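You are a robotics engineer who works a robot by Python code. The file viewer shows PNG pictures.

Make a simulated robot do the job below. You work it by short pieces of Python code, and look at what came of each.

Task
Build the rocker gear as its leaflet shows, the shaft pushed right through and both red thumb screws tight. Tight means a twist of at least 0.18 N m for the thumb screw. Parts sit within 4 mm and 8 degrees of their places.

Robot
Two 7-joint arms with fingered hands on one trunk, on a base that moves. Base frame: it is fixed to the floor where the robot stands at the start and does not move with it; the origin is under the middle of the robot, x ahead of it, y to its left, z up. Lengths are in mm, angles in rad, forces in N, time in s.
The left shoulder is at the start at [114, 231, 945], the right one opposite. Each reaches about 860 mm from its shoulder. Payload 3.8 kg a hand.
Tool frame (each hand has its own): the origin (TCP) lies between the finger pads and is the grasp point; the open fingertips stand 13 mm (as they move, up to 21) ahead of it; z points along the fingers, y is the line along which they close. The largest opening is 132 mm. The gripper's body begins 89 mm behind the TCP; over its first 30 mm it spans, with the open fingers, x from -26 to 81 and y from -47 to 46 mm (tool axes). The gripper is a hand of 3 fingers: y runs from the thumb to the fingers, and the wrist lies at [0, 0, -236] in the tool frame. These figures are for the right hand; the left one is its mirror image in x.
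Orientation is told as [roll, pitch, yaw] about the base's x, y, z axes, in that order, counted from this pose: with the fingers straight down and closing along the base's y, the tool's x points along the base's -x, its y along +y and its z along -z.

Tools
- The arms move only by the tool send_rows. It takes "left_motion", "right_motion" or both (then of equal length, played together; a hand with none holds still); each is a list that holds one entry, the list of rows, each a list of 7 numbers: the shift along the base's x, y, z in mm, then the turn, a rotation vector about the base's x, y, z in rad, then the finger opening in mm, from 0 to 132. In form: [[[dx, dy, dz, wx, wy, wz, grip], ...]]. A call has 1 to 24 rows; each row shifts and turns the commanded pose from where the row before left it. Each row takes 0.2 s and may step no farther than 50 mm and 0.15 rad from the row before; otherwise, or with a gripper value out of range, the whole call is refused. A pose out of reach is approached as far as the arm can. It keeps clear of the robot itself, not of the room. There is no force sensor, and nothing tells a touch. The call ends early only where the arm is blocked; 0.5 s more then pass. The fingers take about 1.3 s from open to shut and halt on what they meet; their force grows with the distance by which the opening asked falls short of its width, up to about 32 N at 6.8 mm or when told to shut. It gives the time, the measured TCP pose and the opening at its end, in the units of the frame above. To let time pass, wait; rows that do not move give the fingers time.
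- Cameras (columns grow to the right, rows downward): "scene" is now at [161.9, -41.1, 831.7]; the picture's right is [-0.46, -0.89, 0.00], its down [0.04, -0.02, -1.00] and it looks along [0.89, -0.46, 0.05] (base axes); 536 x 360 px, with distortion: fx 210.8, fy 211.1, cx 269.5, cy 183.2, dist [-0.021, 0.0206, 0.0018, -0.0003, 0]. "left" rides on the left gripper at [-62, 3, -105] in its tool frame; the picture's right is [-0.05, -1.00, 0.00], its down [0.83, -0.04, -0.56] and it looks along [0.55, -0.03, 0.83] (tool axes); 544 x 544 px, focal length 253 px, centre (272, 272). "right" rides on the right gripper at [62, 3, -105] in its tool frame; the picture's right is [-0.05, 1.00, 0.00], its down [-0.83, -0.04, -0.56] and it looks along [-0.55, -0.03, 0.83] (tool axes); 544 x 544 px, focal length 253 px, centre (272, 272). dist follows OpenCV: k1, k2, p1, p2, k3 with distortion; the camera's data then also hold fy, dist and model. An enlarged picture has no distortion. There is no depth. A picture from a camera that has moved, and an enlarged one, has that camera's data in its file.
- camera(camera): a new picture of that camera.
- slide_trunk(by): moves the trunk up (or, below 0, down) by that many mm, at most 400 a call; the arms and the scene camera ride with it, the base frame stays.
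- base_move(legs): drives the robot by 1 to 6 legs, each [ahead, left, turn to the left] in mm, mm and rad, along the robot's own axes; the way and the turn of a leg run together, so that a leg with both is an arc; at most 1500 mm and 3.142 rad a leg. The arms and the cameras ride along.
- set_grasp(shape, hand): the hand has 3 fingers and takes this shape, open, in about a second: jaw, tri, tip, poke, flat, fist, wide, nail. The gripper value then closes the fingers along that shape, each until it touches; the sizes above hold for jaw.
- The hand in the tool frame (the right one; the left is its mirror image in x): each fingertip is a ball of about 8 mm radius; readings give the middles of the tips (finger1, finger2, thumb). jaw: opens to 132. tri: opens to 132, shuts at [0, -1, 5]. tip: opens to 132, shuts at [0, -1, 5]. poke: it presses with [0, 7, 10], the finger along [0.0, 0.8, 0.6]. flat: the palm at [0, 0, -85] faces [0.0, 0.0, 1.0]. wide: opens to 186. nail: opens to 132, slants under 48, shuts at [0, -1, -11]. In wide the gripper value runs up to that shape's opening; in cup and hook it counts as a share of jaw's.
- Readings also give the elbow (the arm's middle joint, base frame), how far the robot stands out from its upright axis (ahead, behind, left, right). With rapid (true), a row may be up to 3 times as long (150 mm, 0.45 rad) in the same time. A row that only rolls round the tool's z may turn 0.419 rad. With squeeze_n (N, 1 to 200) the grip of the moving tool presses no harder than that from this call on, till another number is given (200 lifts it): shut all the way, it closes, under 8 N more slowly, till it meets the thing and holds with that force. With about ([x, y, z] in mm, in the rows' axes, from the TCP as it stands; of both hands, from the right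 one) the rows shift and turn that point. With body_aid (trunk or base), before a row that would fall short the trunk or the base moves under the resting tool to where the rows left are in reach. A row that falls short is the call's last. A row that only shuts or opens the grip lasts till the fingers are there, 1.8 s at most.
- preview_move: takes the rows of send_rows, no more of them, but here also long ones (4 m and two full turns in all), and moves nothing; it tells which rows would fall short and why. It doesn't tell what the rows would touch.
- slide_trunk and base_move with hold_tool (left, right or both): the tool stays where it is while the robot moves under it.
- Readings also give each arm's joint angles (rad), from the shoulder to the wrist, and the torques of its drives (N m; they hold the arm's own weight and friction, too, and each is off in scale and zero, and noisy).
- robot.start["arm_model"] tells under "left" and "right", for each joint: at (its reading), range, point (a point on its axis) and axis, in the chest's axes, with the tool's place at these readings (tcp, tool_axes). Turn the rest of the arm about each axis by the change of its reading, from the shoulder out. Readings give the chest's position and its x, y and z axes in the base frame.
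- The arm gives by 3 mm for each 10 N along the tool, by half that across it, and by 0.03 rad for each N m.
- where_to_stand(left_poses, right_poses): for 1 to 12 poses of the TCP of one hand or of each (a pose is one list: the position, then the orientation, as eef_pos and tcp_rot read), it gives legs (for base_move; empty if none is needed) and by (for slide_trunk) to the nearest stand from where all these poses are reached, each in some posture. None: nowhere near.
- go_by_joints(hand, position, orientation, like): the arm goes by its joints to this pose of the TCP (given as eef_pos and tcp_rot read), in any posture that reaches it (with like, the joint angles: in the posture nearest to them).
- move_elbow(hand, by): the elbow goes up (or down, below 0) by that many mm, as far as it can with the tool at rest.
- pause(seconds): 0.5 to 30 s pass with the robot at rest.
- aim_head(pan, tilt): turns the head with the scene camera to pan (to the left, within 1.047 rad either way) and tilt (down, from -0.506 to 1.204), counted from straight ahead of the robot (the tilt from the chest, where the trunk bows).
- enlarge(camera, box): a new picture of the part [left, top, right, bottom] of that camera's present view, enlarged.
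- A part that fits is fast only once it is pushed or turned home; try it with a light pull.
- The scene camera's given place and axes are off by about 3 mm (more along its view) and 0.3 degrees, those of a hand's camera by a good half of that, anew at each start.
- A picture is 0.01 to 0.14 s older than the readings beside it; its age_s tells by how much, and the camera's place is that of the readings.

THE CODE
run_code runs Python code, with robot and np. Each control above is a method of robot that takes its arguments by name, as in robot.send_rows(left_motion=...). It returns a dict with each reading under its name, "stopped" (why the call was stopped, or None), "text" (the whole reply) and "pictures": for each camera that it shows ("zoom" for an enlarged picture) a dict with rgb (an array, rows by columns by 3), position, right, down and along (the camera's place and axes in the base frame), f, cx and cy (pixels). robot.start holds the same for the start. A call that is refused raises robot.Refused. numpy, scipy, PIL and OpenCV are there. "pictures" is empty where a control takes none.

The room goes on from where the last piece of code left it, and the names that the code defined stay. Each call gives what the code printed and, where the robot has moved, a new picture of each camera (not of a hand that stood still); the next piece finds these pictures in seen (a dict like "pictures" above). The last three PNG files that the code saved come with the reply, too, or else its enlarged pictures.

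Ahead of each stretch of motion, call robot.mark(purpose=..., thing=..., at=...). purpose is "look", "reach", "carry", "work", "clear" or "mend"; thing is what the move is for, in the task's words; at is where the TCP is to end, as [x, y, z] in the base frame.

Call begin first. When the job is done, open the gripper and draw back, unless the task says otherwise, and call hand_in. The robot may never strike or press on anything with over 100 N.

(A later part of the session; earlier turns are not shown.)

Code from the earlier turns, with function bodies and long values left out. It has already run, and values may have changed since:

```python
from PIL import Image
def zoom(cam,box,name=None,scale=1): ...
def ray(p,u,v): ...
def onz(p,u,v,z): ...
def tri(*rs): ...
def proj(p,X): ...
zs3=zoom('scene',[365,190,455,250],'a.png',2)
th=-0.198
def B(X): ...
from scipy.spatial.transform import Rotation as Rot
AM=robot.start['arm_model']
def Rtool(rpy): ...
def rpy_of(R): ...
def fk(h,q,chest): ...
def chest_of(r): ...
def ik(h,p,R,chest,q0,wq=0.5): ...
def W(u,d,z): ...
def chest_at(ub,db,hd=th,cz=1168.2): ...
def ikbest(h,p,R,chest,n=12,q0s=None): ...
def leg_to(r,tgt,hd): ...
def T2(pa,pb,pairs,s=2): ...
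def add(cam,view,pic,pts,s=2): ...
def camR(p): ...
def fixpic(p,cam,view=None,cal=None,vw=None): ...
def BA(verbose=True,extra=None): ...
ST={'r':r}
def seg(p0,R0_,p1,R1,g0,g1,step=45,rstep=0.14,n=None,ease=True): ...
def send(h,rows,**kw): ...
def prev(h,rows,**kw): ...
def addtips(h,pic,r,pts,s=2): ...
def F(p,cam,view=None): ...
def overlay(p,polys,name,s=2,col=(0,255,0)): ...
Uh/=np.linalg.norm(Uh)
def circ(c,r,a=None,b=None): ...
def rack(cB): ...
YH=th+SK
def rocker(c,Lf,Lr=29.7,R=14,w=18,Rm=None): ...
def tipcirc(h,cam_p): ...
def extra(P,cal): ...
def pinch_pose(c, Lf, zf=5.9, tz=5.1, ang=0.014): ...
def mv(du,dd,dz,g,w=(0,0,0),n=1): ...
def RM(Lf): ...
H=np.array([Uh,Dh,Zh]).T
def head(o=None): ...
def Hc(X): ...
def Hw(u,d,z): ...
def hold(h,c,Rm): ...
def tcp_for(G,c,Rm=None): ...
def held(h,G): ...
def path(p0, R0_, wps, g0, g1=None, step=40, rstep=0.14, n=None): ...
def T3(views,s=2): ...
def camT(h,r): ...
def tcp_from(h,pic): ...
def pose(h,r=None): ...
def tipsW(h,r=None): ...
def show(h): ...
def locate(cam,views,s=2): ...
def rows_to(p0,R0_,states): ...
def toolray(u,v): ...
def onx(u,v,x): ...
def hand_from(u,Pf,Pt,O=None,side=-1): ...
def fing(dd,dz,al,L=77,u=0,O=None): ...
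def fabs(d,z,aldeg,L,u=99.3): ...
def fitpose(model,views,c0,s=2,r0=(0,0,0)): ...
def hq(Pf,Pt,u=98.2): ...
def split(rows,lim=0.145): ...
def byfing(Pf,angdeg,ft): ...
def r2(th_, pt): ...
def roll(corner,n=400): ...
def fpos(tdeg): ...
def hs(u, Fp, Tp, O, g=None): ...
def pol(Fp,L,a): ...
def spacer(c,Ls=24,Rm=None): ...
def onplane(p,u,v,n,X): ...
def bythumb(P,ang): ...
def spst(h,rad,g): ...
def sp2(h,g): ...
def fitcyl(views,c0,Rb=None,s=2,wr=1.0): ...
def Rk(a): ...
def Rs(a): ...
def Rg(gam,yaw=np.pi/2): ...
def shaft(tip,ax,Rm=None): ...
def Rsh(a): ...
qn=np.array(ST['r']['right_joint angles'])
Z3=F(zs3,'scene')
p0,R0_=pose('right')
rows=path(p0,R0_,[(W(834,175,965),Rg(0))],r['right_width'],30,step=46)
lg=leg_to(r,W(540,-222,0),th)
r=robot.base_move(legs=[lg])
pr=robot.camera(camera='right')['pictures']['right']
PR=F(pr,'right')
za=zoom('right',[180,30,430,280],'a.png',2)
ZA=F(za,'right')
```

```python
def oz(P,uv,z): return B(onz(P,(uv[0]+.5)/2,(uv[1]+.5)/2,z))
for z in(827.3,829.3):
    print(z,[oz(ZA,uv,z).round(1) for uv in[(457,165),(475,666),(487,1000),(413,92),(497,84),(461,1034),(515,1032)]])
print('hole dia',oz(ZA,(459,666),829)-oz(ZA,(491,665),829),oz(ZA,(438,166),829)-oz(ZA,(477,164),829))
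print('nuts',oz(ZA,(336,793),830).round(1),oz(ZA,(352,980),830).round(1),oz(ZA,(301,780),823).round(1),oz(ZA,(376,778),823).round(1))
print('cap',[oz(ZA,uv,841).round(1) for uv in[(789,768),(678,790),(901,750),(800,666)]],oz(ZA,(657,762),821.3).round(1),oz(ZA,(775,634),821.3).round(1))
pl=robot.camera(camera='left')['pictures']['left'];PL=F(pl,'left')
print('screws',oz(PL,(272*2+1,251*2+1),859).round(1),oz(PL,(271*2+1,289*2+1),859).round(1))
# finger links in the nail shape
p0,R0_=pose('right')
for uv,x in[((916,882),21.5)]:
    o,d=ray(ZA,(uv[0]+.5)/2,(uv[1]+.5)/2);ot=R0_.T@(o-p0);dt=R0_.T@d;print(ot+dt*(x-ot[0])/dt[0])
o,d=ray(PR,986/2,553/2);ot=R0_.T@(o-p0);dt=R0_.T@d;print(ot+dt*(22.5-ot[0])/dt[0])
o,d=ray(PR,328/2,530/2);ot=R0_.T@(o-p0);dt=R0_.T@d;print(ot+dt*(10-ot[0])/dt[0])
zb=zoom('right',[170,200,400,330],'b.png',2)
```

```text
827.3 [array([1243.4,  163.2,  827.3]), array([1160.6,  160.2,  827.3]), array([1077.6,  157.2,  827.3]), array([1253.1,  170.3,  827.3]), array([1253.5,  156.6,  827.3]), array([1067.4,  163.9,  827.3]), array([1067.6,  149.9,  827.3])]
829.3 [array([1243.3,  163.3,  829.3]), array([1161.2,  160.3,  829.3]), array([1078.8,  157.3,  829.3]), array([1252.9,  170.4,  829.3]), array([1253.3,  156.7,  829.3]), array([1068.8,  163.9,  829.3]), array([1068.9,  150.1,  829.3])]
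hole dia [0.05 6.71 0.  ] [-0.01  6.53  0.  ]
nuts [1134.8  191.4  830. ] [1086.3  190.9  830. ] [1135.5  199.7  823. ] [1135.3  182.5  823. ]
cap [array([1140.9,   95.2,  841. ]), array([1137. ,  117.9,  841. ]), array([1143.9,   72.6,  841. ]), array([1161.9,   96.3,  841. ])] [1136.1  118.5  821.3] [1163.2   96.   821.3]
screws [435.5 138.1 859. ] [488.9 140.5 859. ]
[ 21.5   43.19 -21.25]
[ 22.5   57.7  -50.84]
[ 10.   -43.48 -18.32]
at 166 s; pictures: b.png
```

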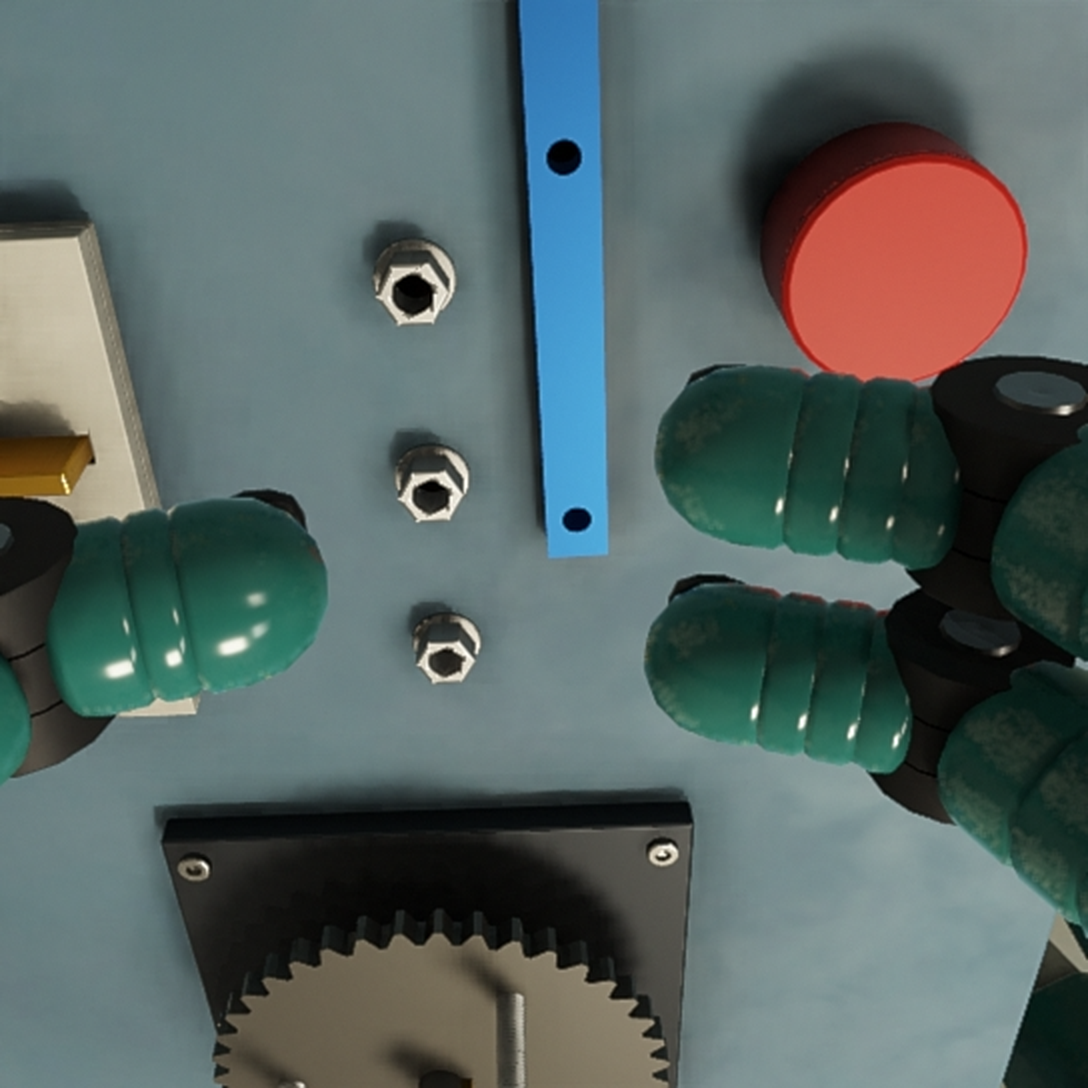

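```python
yb=th+0.0365
Rb=Rot.from_euler('z',yb-YH).as_matrix()@H      # bar axes
Cb=W(1161.2,160.3,825.3)
Rgb=Rtool([0,0,yb+np.pi/2])
p0,R0_=pose('right')
pe=Cb+Rb@np.array([8,1.5,0])+[0,0,818.6+20-825.3]
rows=path(p0,R0_,[(pe+[0,0,45],Rgb),(pe,Rgb)],21,step=32)
r=send('right',rows)
pr=robot.camera(camera='right')['pictures']['right'];PR=F(pr,'right')
def bar(c,Rm):
    u_,d_,z_=Rm.T
    P=[np.array([c+u_*a+d_*b+z_*h for a,b in[(-92,-7),(92,-7),(92,7),(-92,7),(-92,-7)]]) for h in(4,)]
    return P+[circ(c+u_*a+z_*4,3.3,u_,d_) for a in(-82.2,0,82.2)]
c_=proj(PR,Cb)[0]
za=zoom('right',[c_[0]-110,c_[1]-110,c_[0]+110,c_[1]+110],None,2);ZA=F(za,'right');overlay(ZA,bar(Cb,Rb)+tipcirc('right',ZA),'a.png')
overlay(PR,bar(Cb,Rb),'b.png')
print([(Rb.T@(t-Cb)).round(1) for t in tipsW('right')])
```

```text
t 167.5 stop None | right B [1170.9  161.9  841.3] H [1032.2 -135.   -45.9] rot [-0.002, -0.0, 1.408] w 19.9 tips [[12.3, 18.8, -10.2], [-12.1, 18.3, -10.5], [-0.3, -19.6, -12.8]] q [1.124, 1.674, -1.475, 1.283, -1.196, 1.063, -0.255] tau [7.78, 10.13, 5.08, -2.23, 0.04, -0.07, 0.12]
[array([ 22.1, -17.6,  26.2]), array([ -2.3, -17. ,  26.5]), array([ 9.5, 20.8, 28.9])]
at 167 s; pictures: scene, right, a.png, b.png
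```

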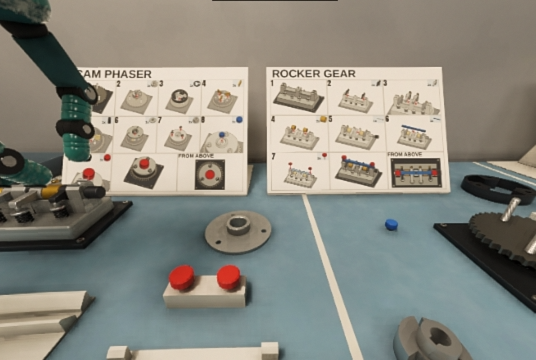

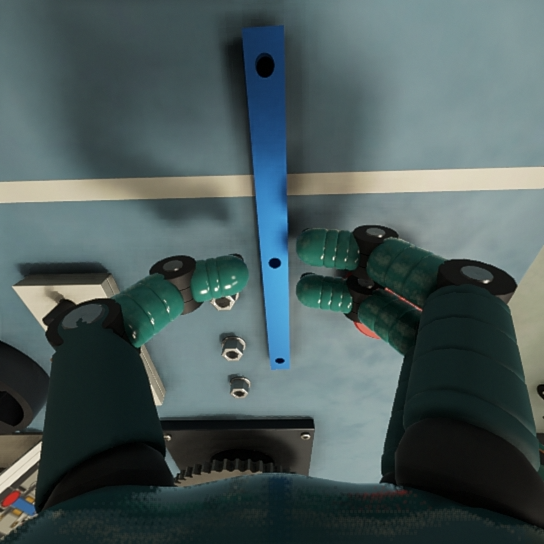

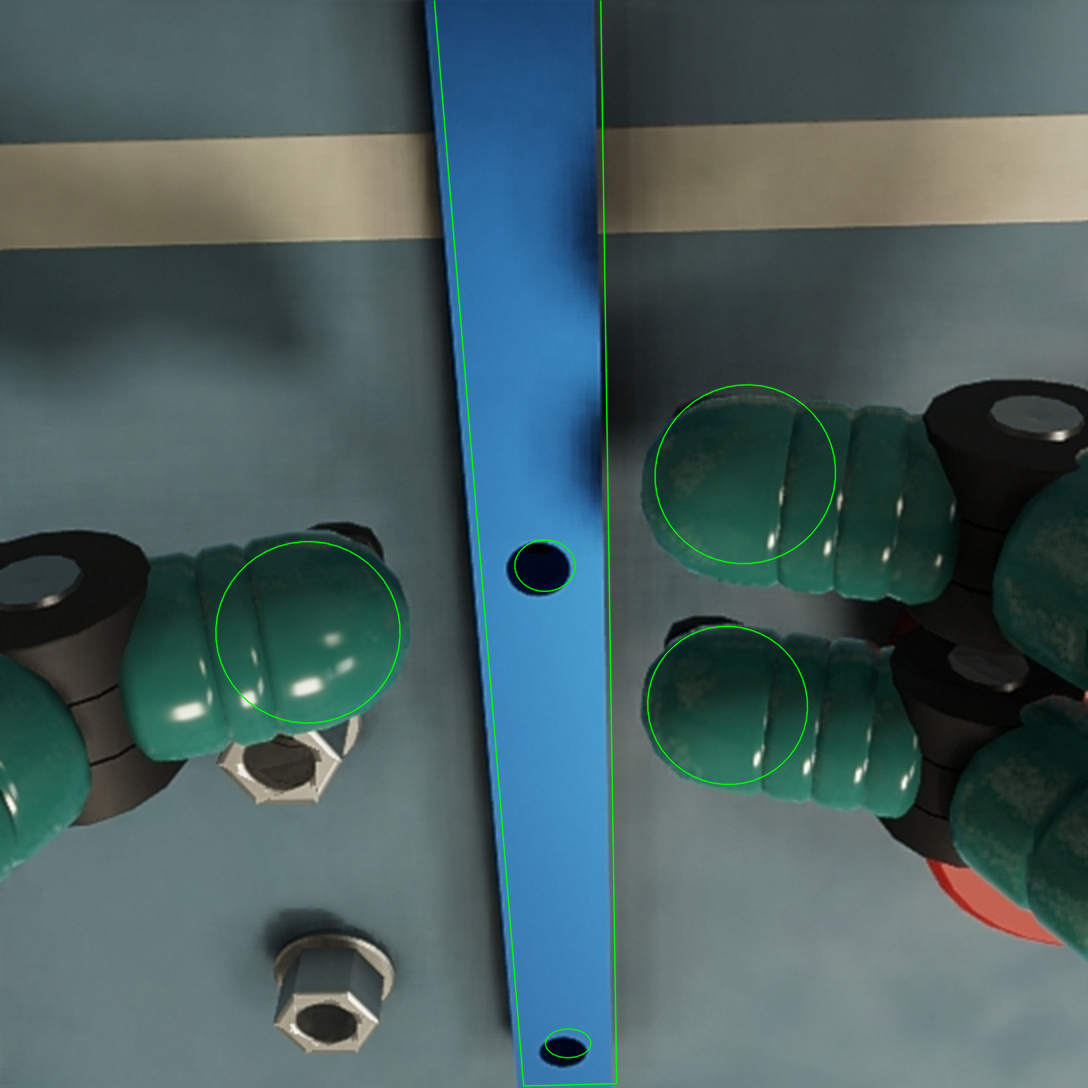

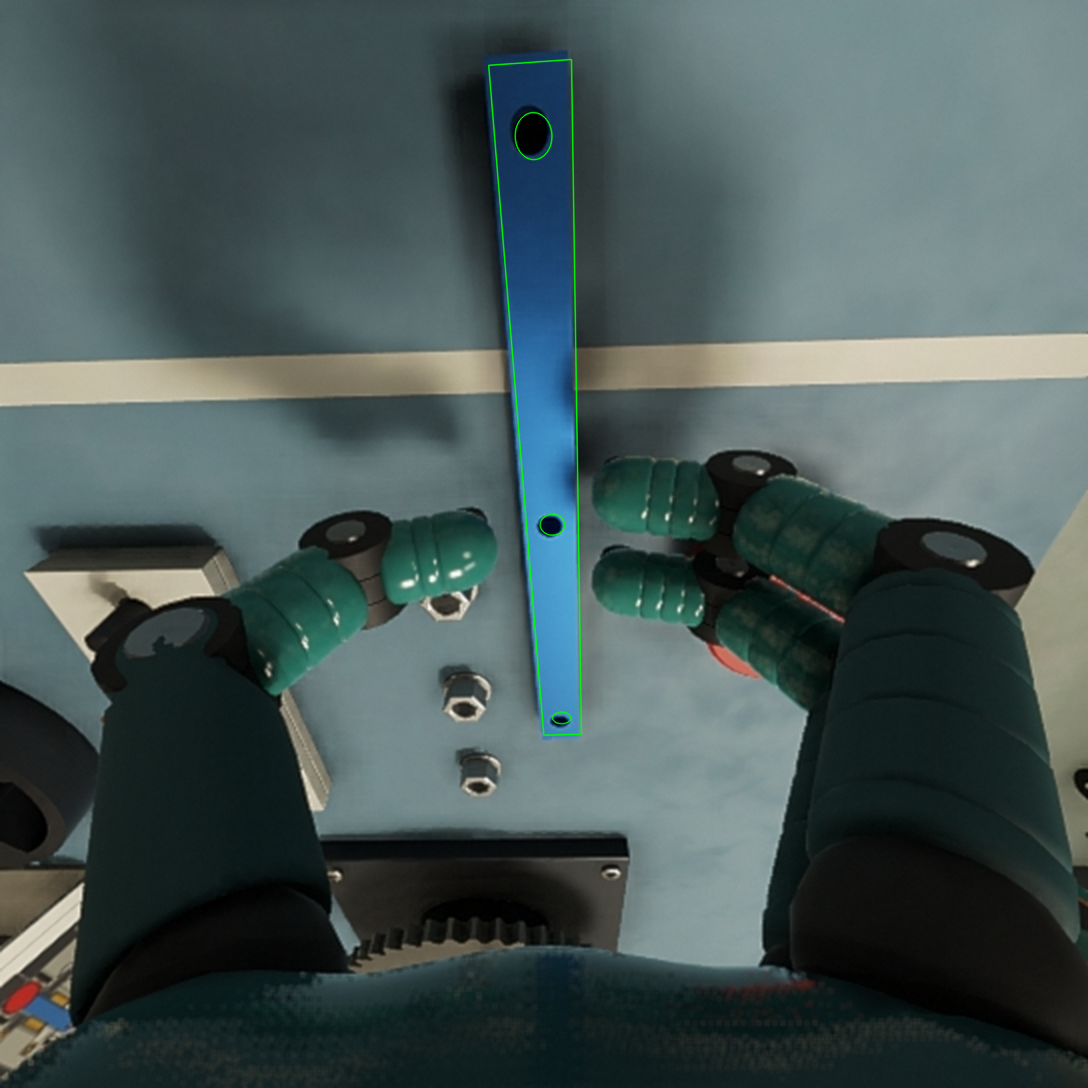

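```python
MB={'L':(-82,0,4),'M':(0,0,4),'R':(82,0,4),'RF':(92,-7,4),'RB':(92,7,4)}
cb,Rmb=fitpose(MB,[(ZA,{'L':(563,1051),'M':(539,568)}),(PR,{'R':(531,131),'RF':(567,51),'RB':(485,56)})],Cb,r0=(0,0,0.025))
dz=(cb[2]-4+8.6-1.5)-np.mean([t[2] for t in tipsW('right')[:2]]);print(dz)
r=send('right',mv(0,0.2,dz+12,21)+mv(0,0.2,-7,21)+mv(0,0,-3.5,21)+mv(0,0,-1.5,21))
print([(Rmb.T@(t-cb)).round(1) for t in tipsW('right')])
r=send('right',mv(0,-1.3,0,0)+mv(0,0,0,0),squeeze_n=6)
print([(Rmb.T@(t-cb)).round(1) for t in tipsW('right')])
pr=robot.camera(camera='right')['pictures']['right'];PR=F(pr,'right')
c_=proj(PR,Cb)[0]
za=zoom('right',[c_[0]-110,c_[1]-110,c_[0]+110,c_[1]+110],None,2);ZA=F(za,'right');overlay(ZA,bar(cb,Rmb),'a.png')
```

```text
fit [1161.98  161.04  827.01] rot(u,d,z) deg [2.3 0.3 1.3] rms 0.09
-21.532559418317646
t 168.6 stop None | right B [1170.5  164.2  821.4] H [1031.8 -132.7  -65.8] rot [0.002, -0.0, 1.41] w 19.9 tips [[12.3, 18.8, -10.2], [-12.2, 17.1, -10.7], [0.2, -19.3, -11.8]] q [1.094, 1.632, -1.478, 1.241, -1.189, 1.033, -0.269] tau [5.73, 8.4, 3.46, -1.18, 0.55, 0.52, 0.12]
[array([ 20.9, -15.7,   5.4]), array([ -3.6, -14. ,   5.7]), array([ 8.8, 22.4,  5.3])]
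t 169.5 stop None | right B [1170.6  161.9  820. ] H [1031.9 -134.9  -67.2] rot [0.0, -0.001, 1.409] w 11.5 tips [[12.4, 12.2, -11.1], [-12.3, 11.3, -11.0], [0.0, -15.9, -11.4]] q [1.091, 1.637, -1.48, 1.251, -1.19, 1.026, -0.265] tau [6.66, 9.56, 4.15, -1.15, 0.38, 0.14, 0.16]
[array([ 21. , -11.4,   4.6]), array([ -3.7, -10.5,   4.4]), array([ 8.6, 16.7,  3.7])]
at 169 s; pictures: scene, right, a.png
```

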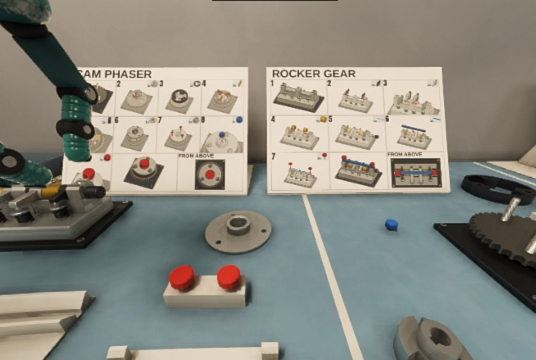

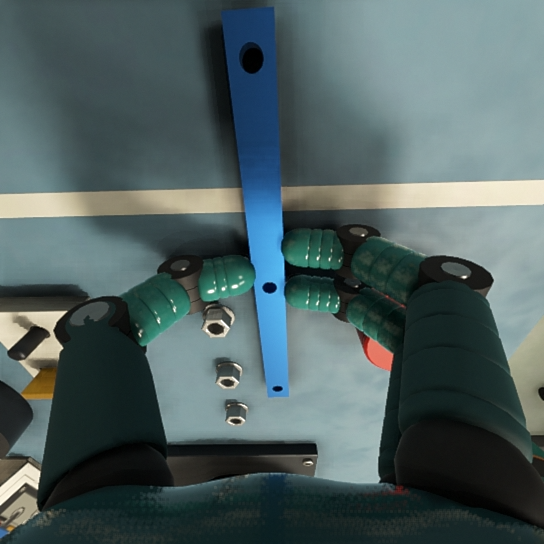

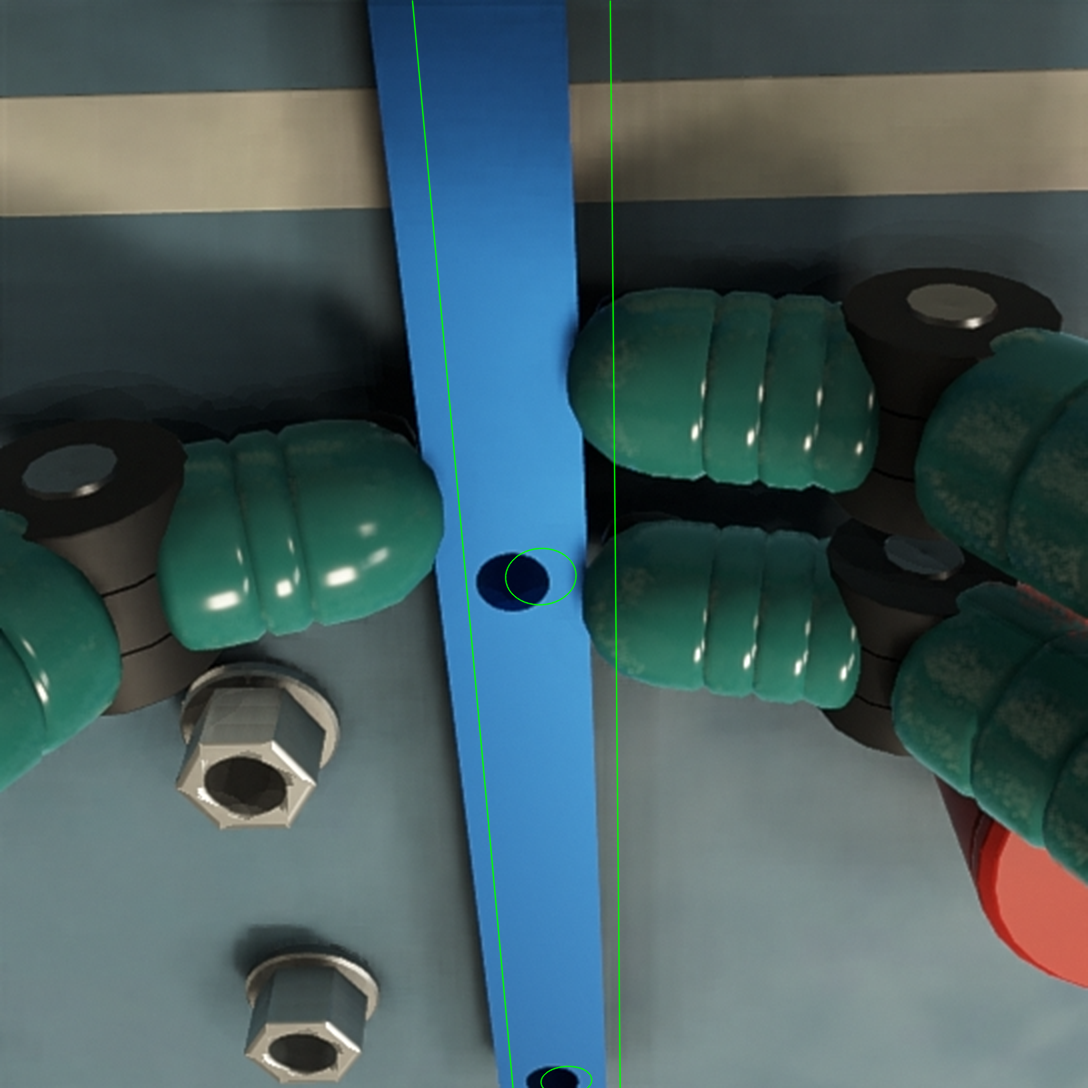

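```python
robot.mark(purpose='carry',thing='blue bar onto the pedestals',at=[float(v) for v in Hw(8,0,15)])
r=send('right',mv(0,0,4,0)+mv(0,0,8,0)+mv(0,0,4,0))
pr=robot.camera(camera='right')['pictures']['right'];PR=F(pr,'right')
za=zoom('right',[c_[0]-110,c_[1]-110,c_[0]+110,c_[1]+110],'a.png',2);ZA=F(za,'right')
Image.fromarray(pr['rgb']).resize((1088,1088),Image.LANCZOS).save('b.png')
```

```text
t 170.5 stop None | right B [1170.   161.1  834.2] H [1031.3 -135.8  -53. ] rot [0.0, 0.001, 1.408] w 8.7 tips [[12.2, 11.4, -10.3], [-11.9, 11.3, -11.1], [1.1, -15.2, -11.1]] q [1.105, 1.665, -1.47, 1.279, -1.197, 1.047, -0.253] tau [8.6, 11.01, 5.52, -2.7, 0.11, 0.06, 0.03]
at 171 s; pictures: scene, right, a.png, b.png
```

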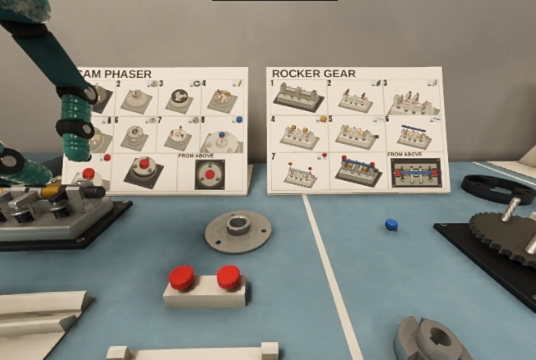

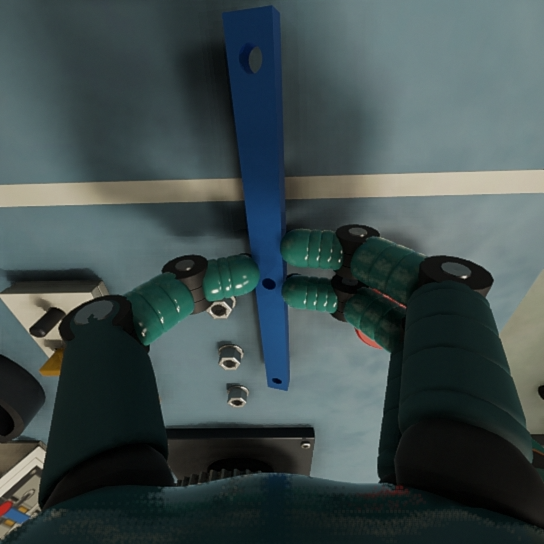

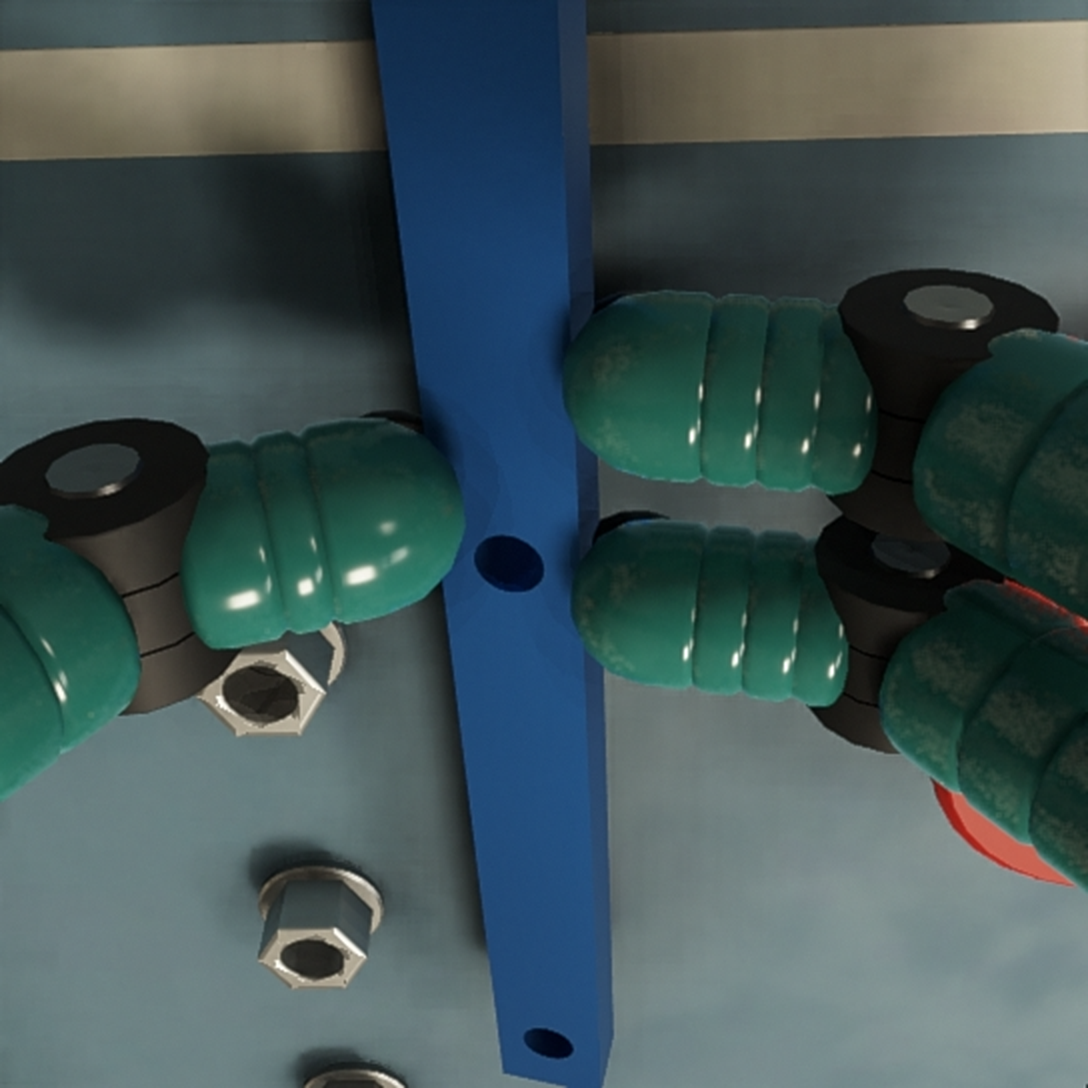

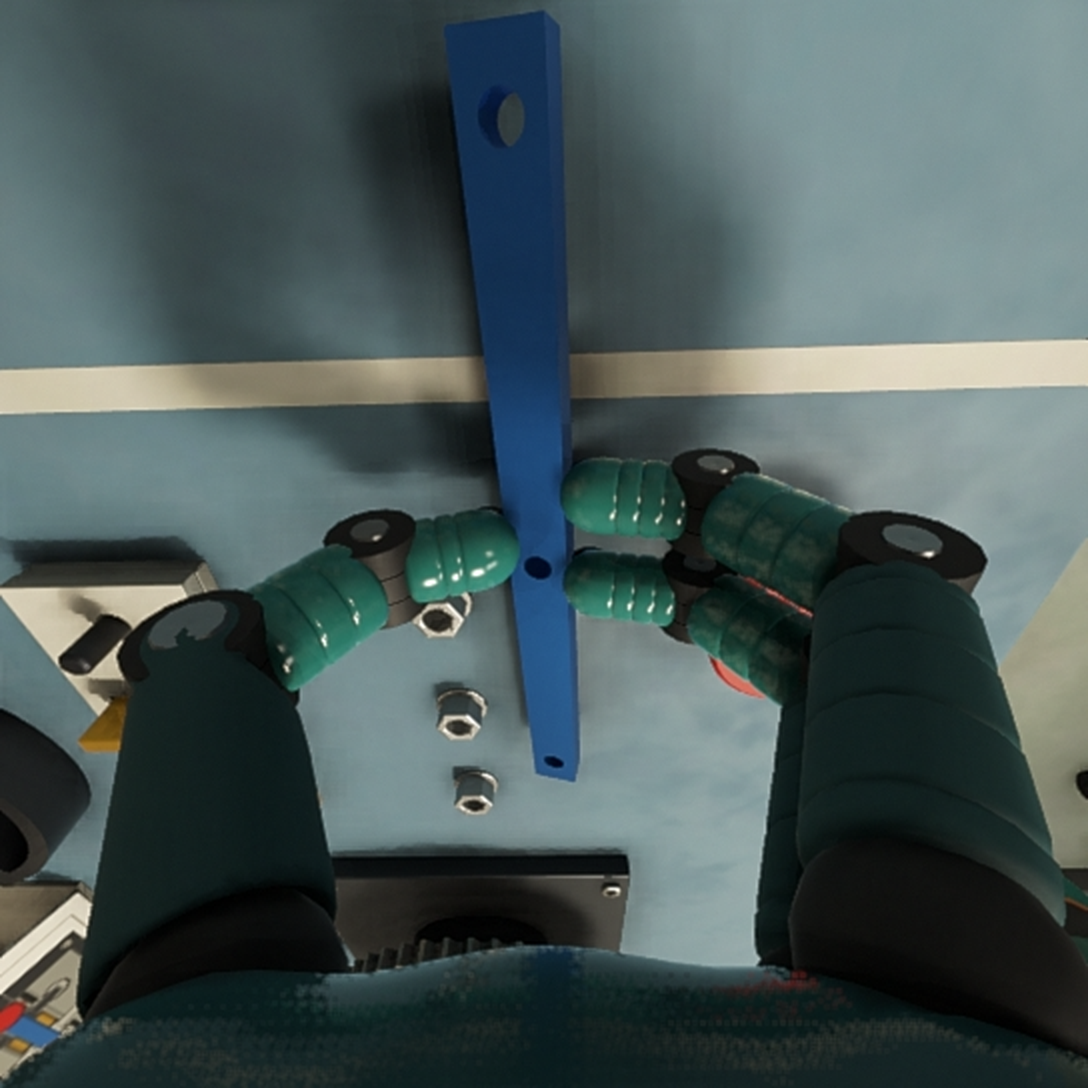

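```python
MB.update({'LF':(-92,-7,4),'LB':(-92,7,4),'RFb':(92,-7,-4),'LFb':(-92,-7,-4)})
zb=zoom('right',[200,0,310,110],'c.png',2);ZB_=F(zb,'right')
cb,Rmb=fitpose(MB,[(ZA,{'L':(548,1043),'M':(509,563),'LB':(503,1073)}),(PR,{'R':(501,116),'RF':(544,11),'RB':(444,26),'LF':(574,781),'LB':(536,773)})],Cb+[0,0,12],r0=(-0.3,0,0.025))
overlay(ZA,bar(cb,Rmb)+tipcirc('right',ZA),'a.png')
print([(Rmb.T@(t-cb)).round(1) for t in tipsW('right')],[(Rb.T@(t-cb)).round(1) for t in tipsW('right')])
```

```text
fit [1160.97  162.05  838.27] rot(u,d,z) deg [-13.7  -1.9   1.6] rms 0.13
[array([ 21.3, -13.8,   2.4]), array([ -2.8, -13.9,   3.9]), array([10.4, 11.8,  9.8])] [array([ 21.2, -12.7,   6.3]), array([ -2.9, -12.6,   7. ]), array([10.1, 13.9,  7. ])]
at 171 s; pictures: c.png, a.png
```

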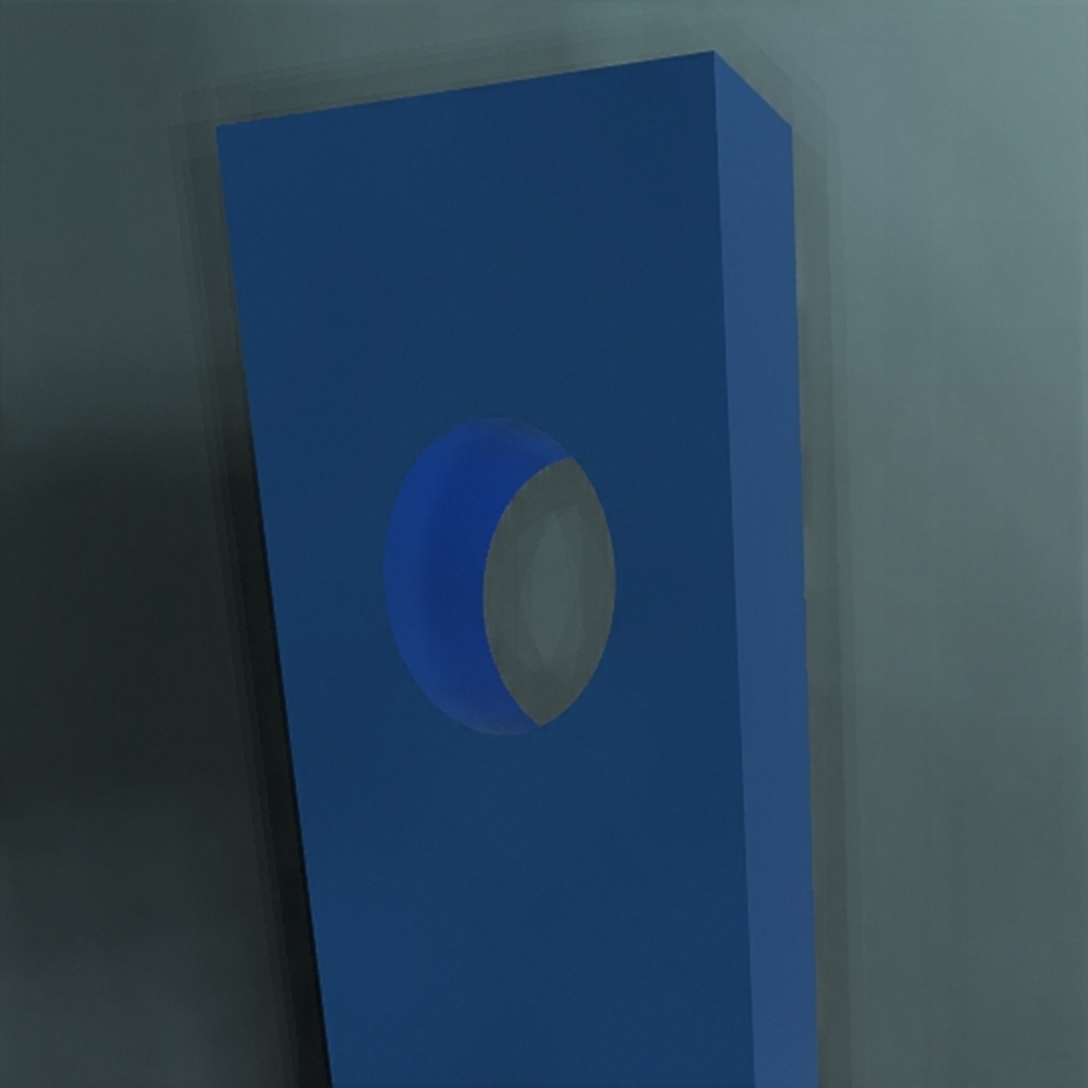

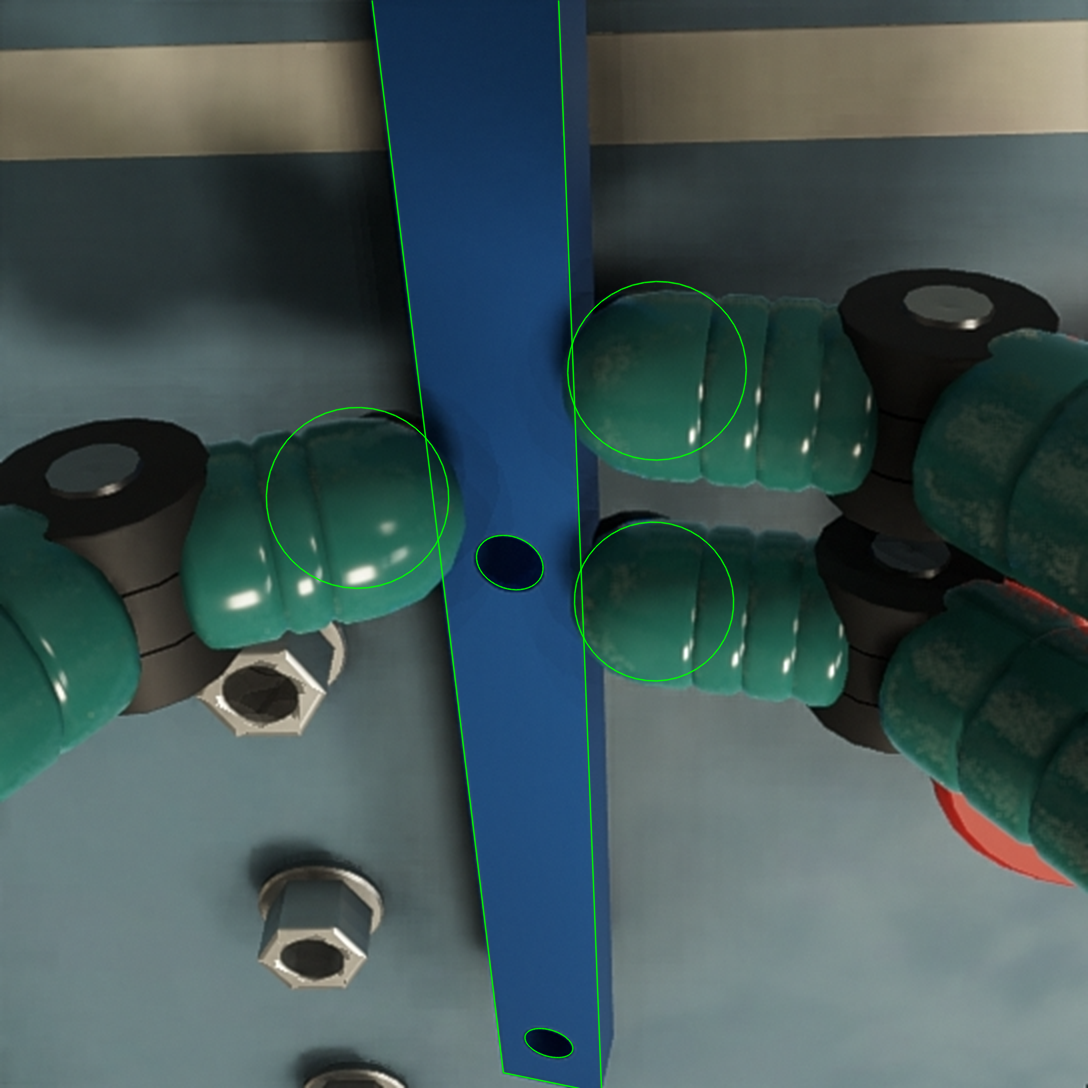

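```python
r=send('right',mv(0,0,0,0)+mv(0,0,0,0)+mv(0,0,0,0)+mv(0,0,0,0),squeeze_n=10)
pr2=robot.camera(camera='right')['pictures']['right']
za2=zoom('right',[c_[0]-110,c_[1]-110,c_[0]+110,c_[1]+110],None,2);ZA2=F(za2,'right');overlay(ZA2,bar(cb,Rmb),'a.png')
zb2=zoom('right',[200,0,310,110],'c.png',2)
z_=zoom('right',[225,235,305,315],None,2)
Image.fromarray((255*(z_['rgb']/255.)**0.55).astype(np.uint8)).resize((1088,1088),Image.LANCZOS).save('b.png')
```

```text
t 171.4 stop None | right B [1170.2  161.2  834.1] H [1031.5 -135.7  -53.1] rot [-0.0, 0.001, 1.408] w 7.0 tips [[12.2, 11.4, -10.3], [-11.5, 11.0, -9.9], [-0.3, -14.2, -11.7]] q [1.105, 1.665, -1.47, 1.278, -1.197, 1.047, -0.255] tau [8.36, 10.59, 5.25, -2.39, 0.1, 0.03, 0.07]
at 171 s; pictures: scene, a.png, c.png, b.png
```

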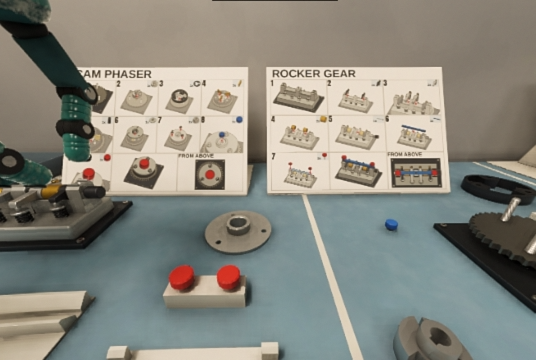

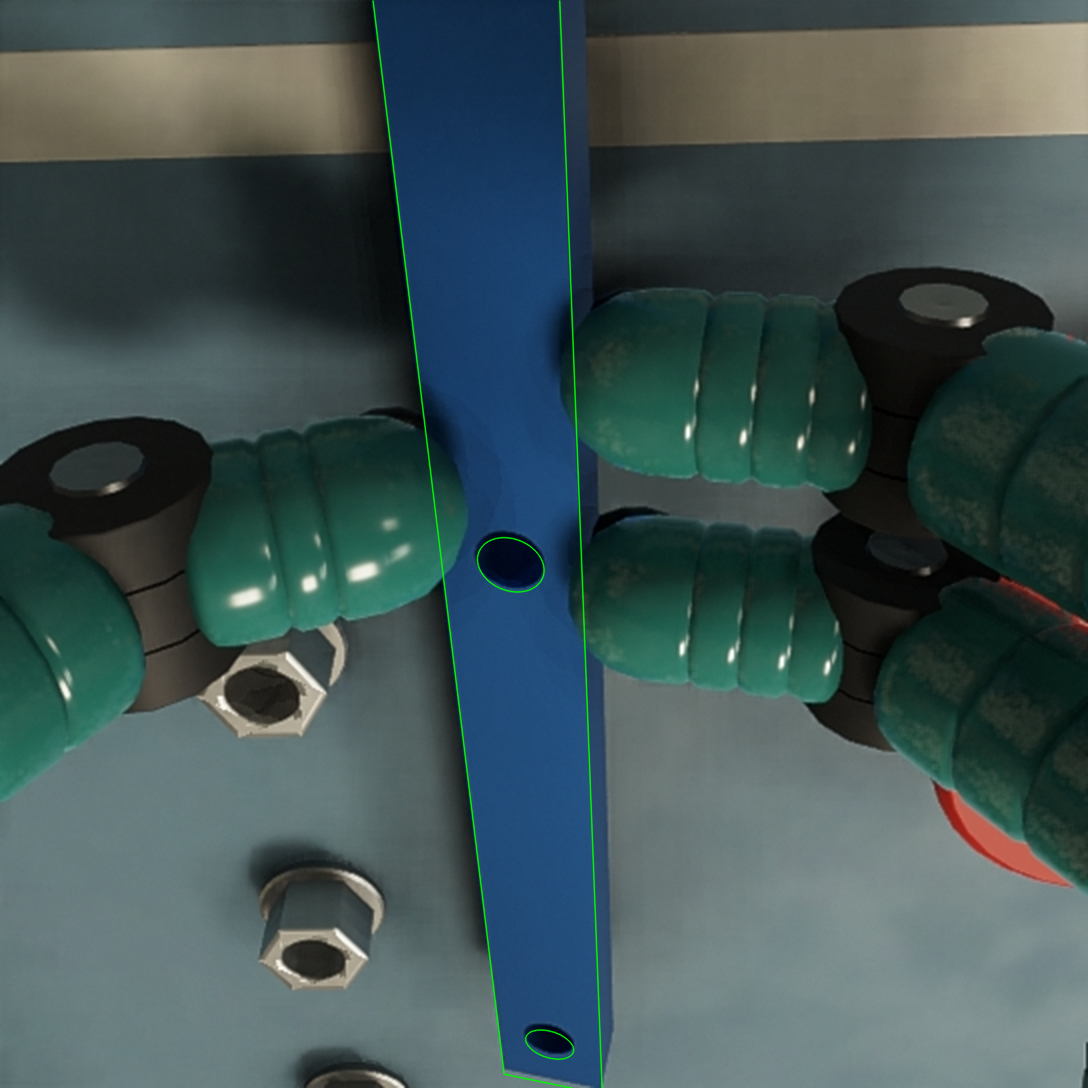

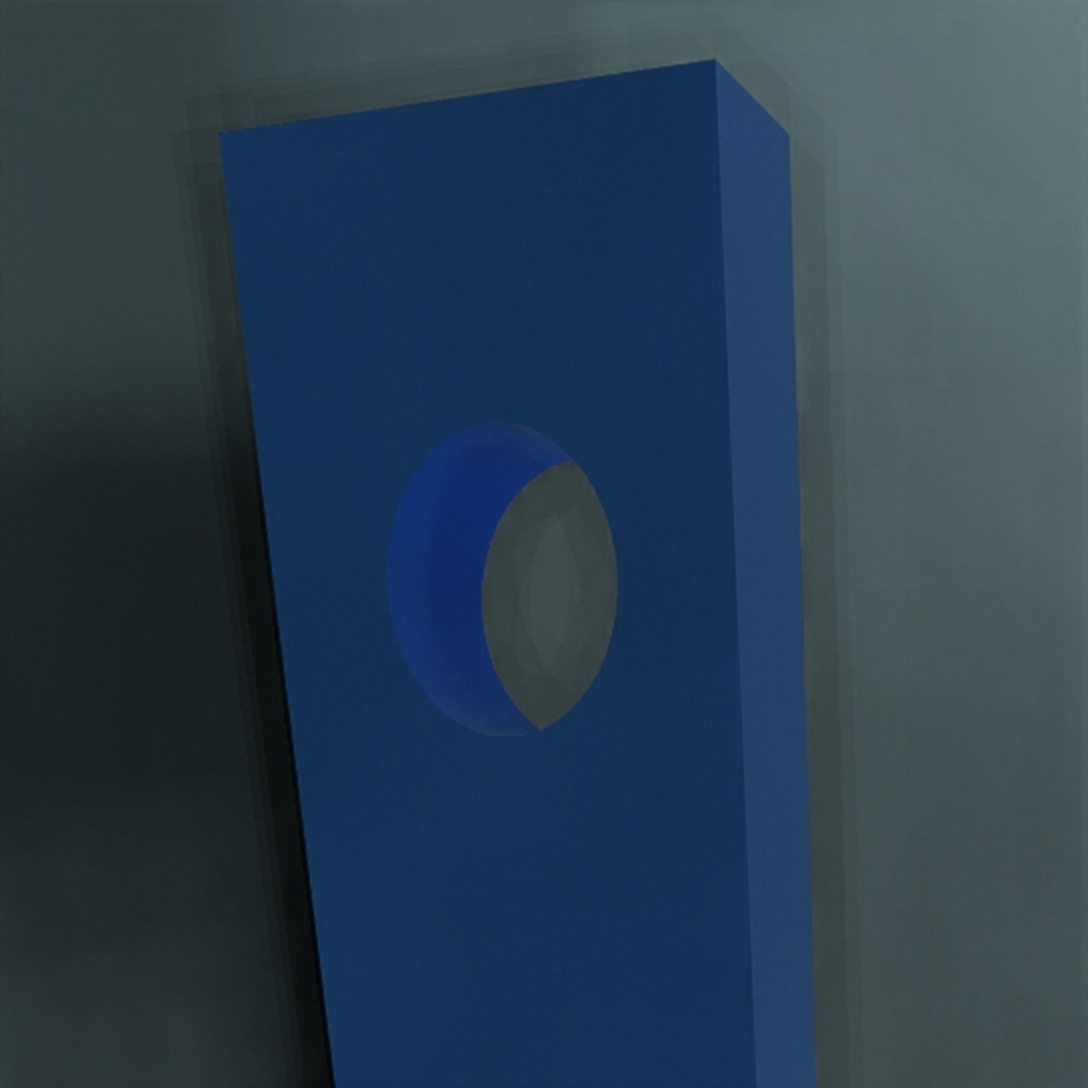

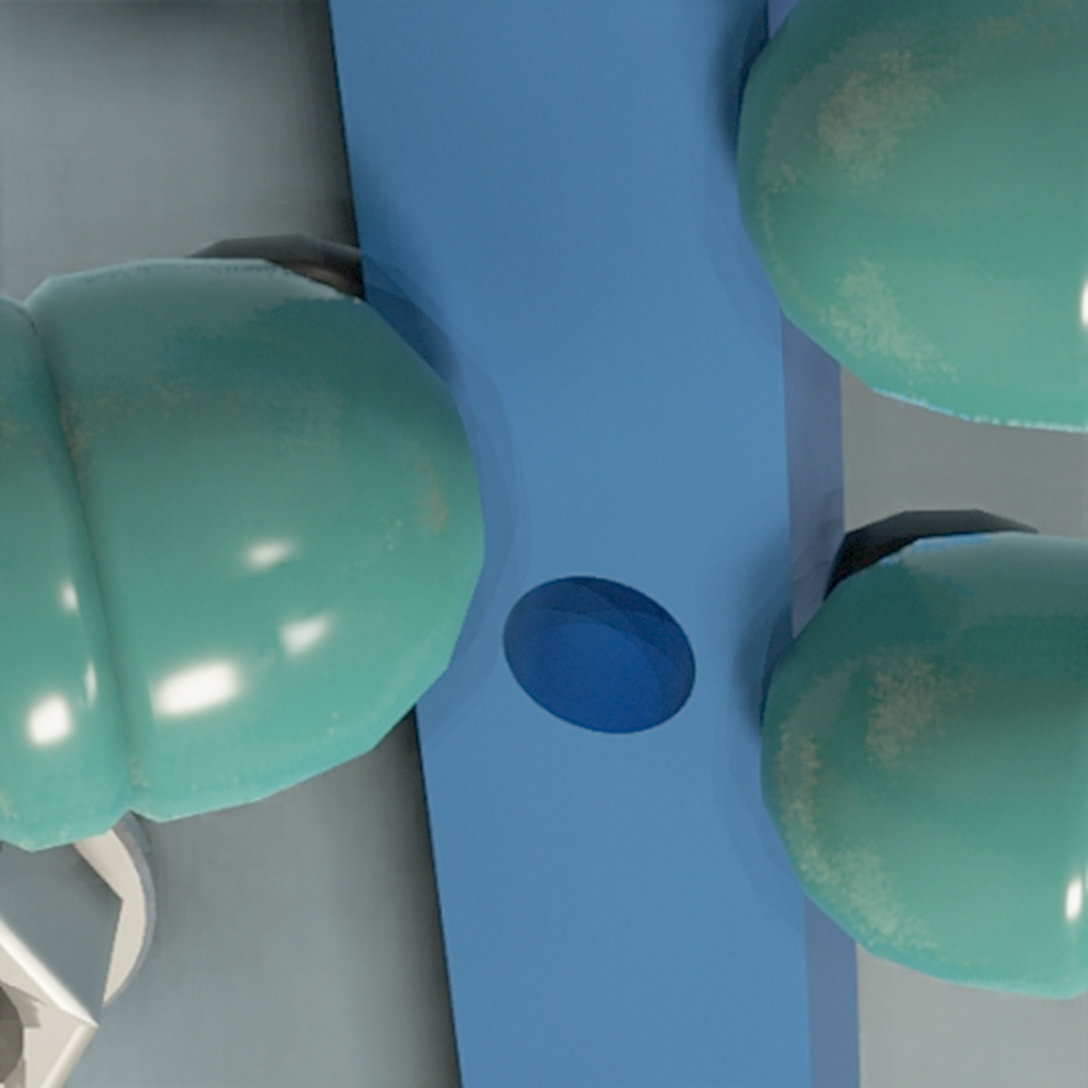

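```python
ims=[]
for c in ['scene','right','left']:
    p=robot.camera(camera=c)['pictures'][c]
    Image.fromarray(p['rgb']).resize((p['rgb'].shape[1]*2,p['rgb'].shape[0]*2),Image.LANCZOS).save(c+'.png')
G=hold('right',cb,Rmb);print(G)
```

```text
(array([-9.2 , -1.21, -4.16]), array([[ 1.  , -0.  , -0.03],
       [-0.01, -0.97, -0.24],
       [-0.03,  0.24, -0.97]]))
at 171 s; pictures: scene.png, right.png, left.png
```

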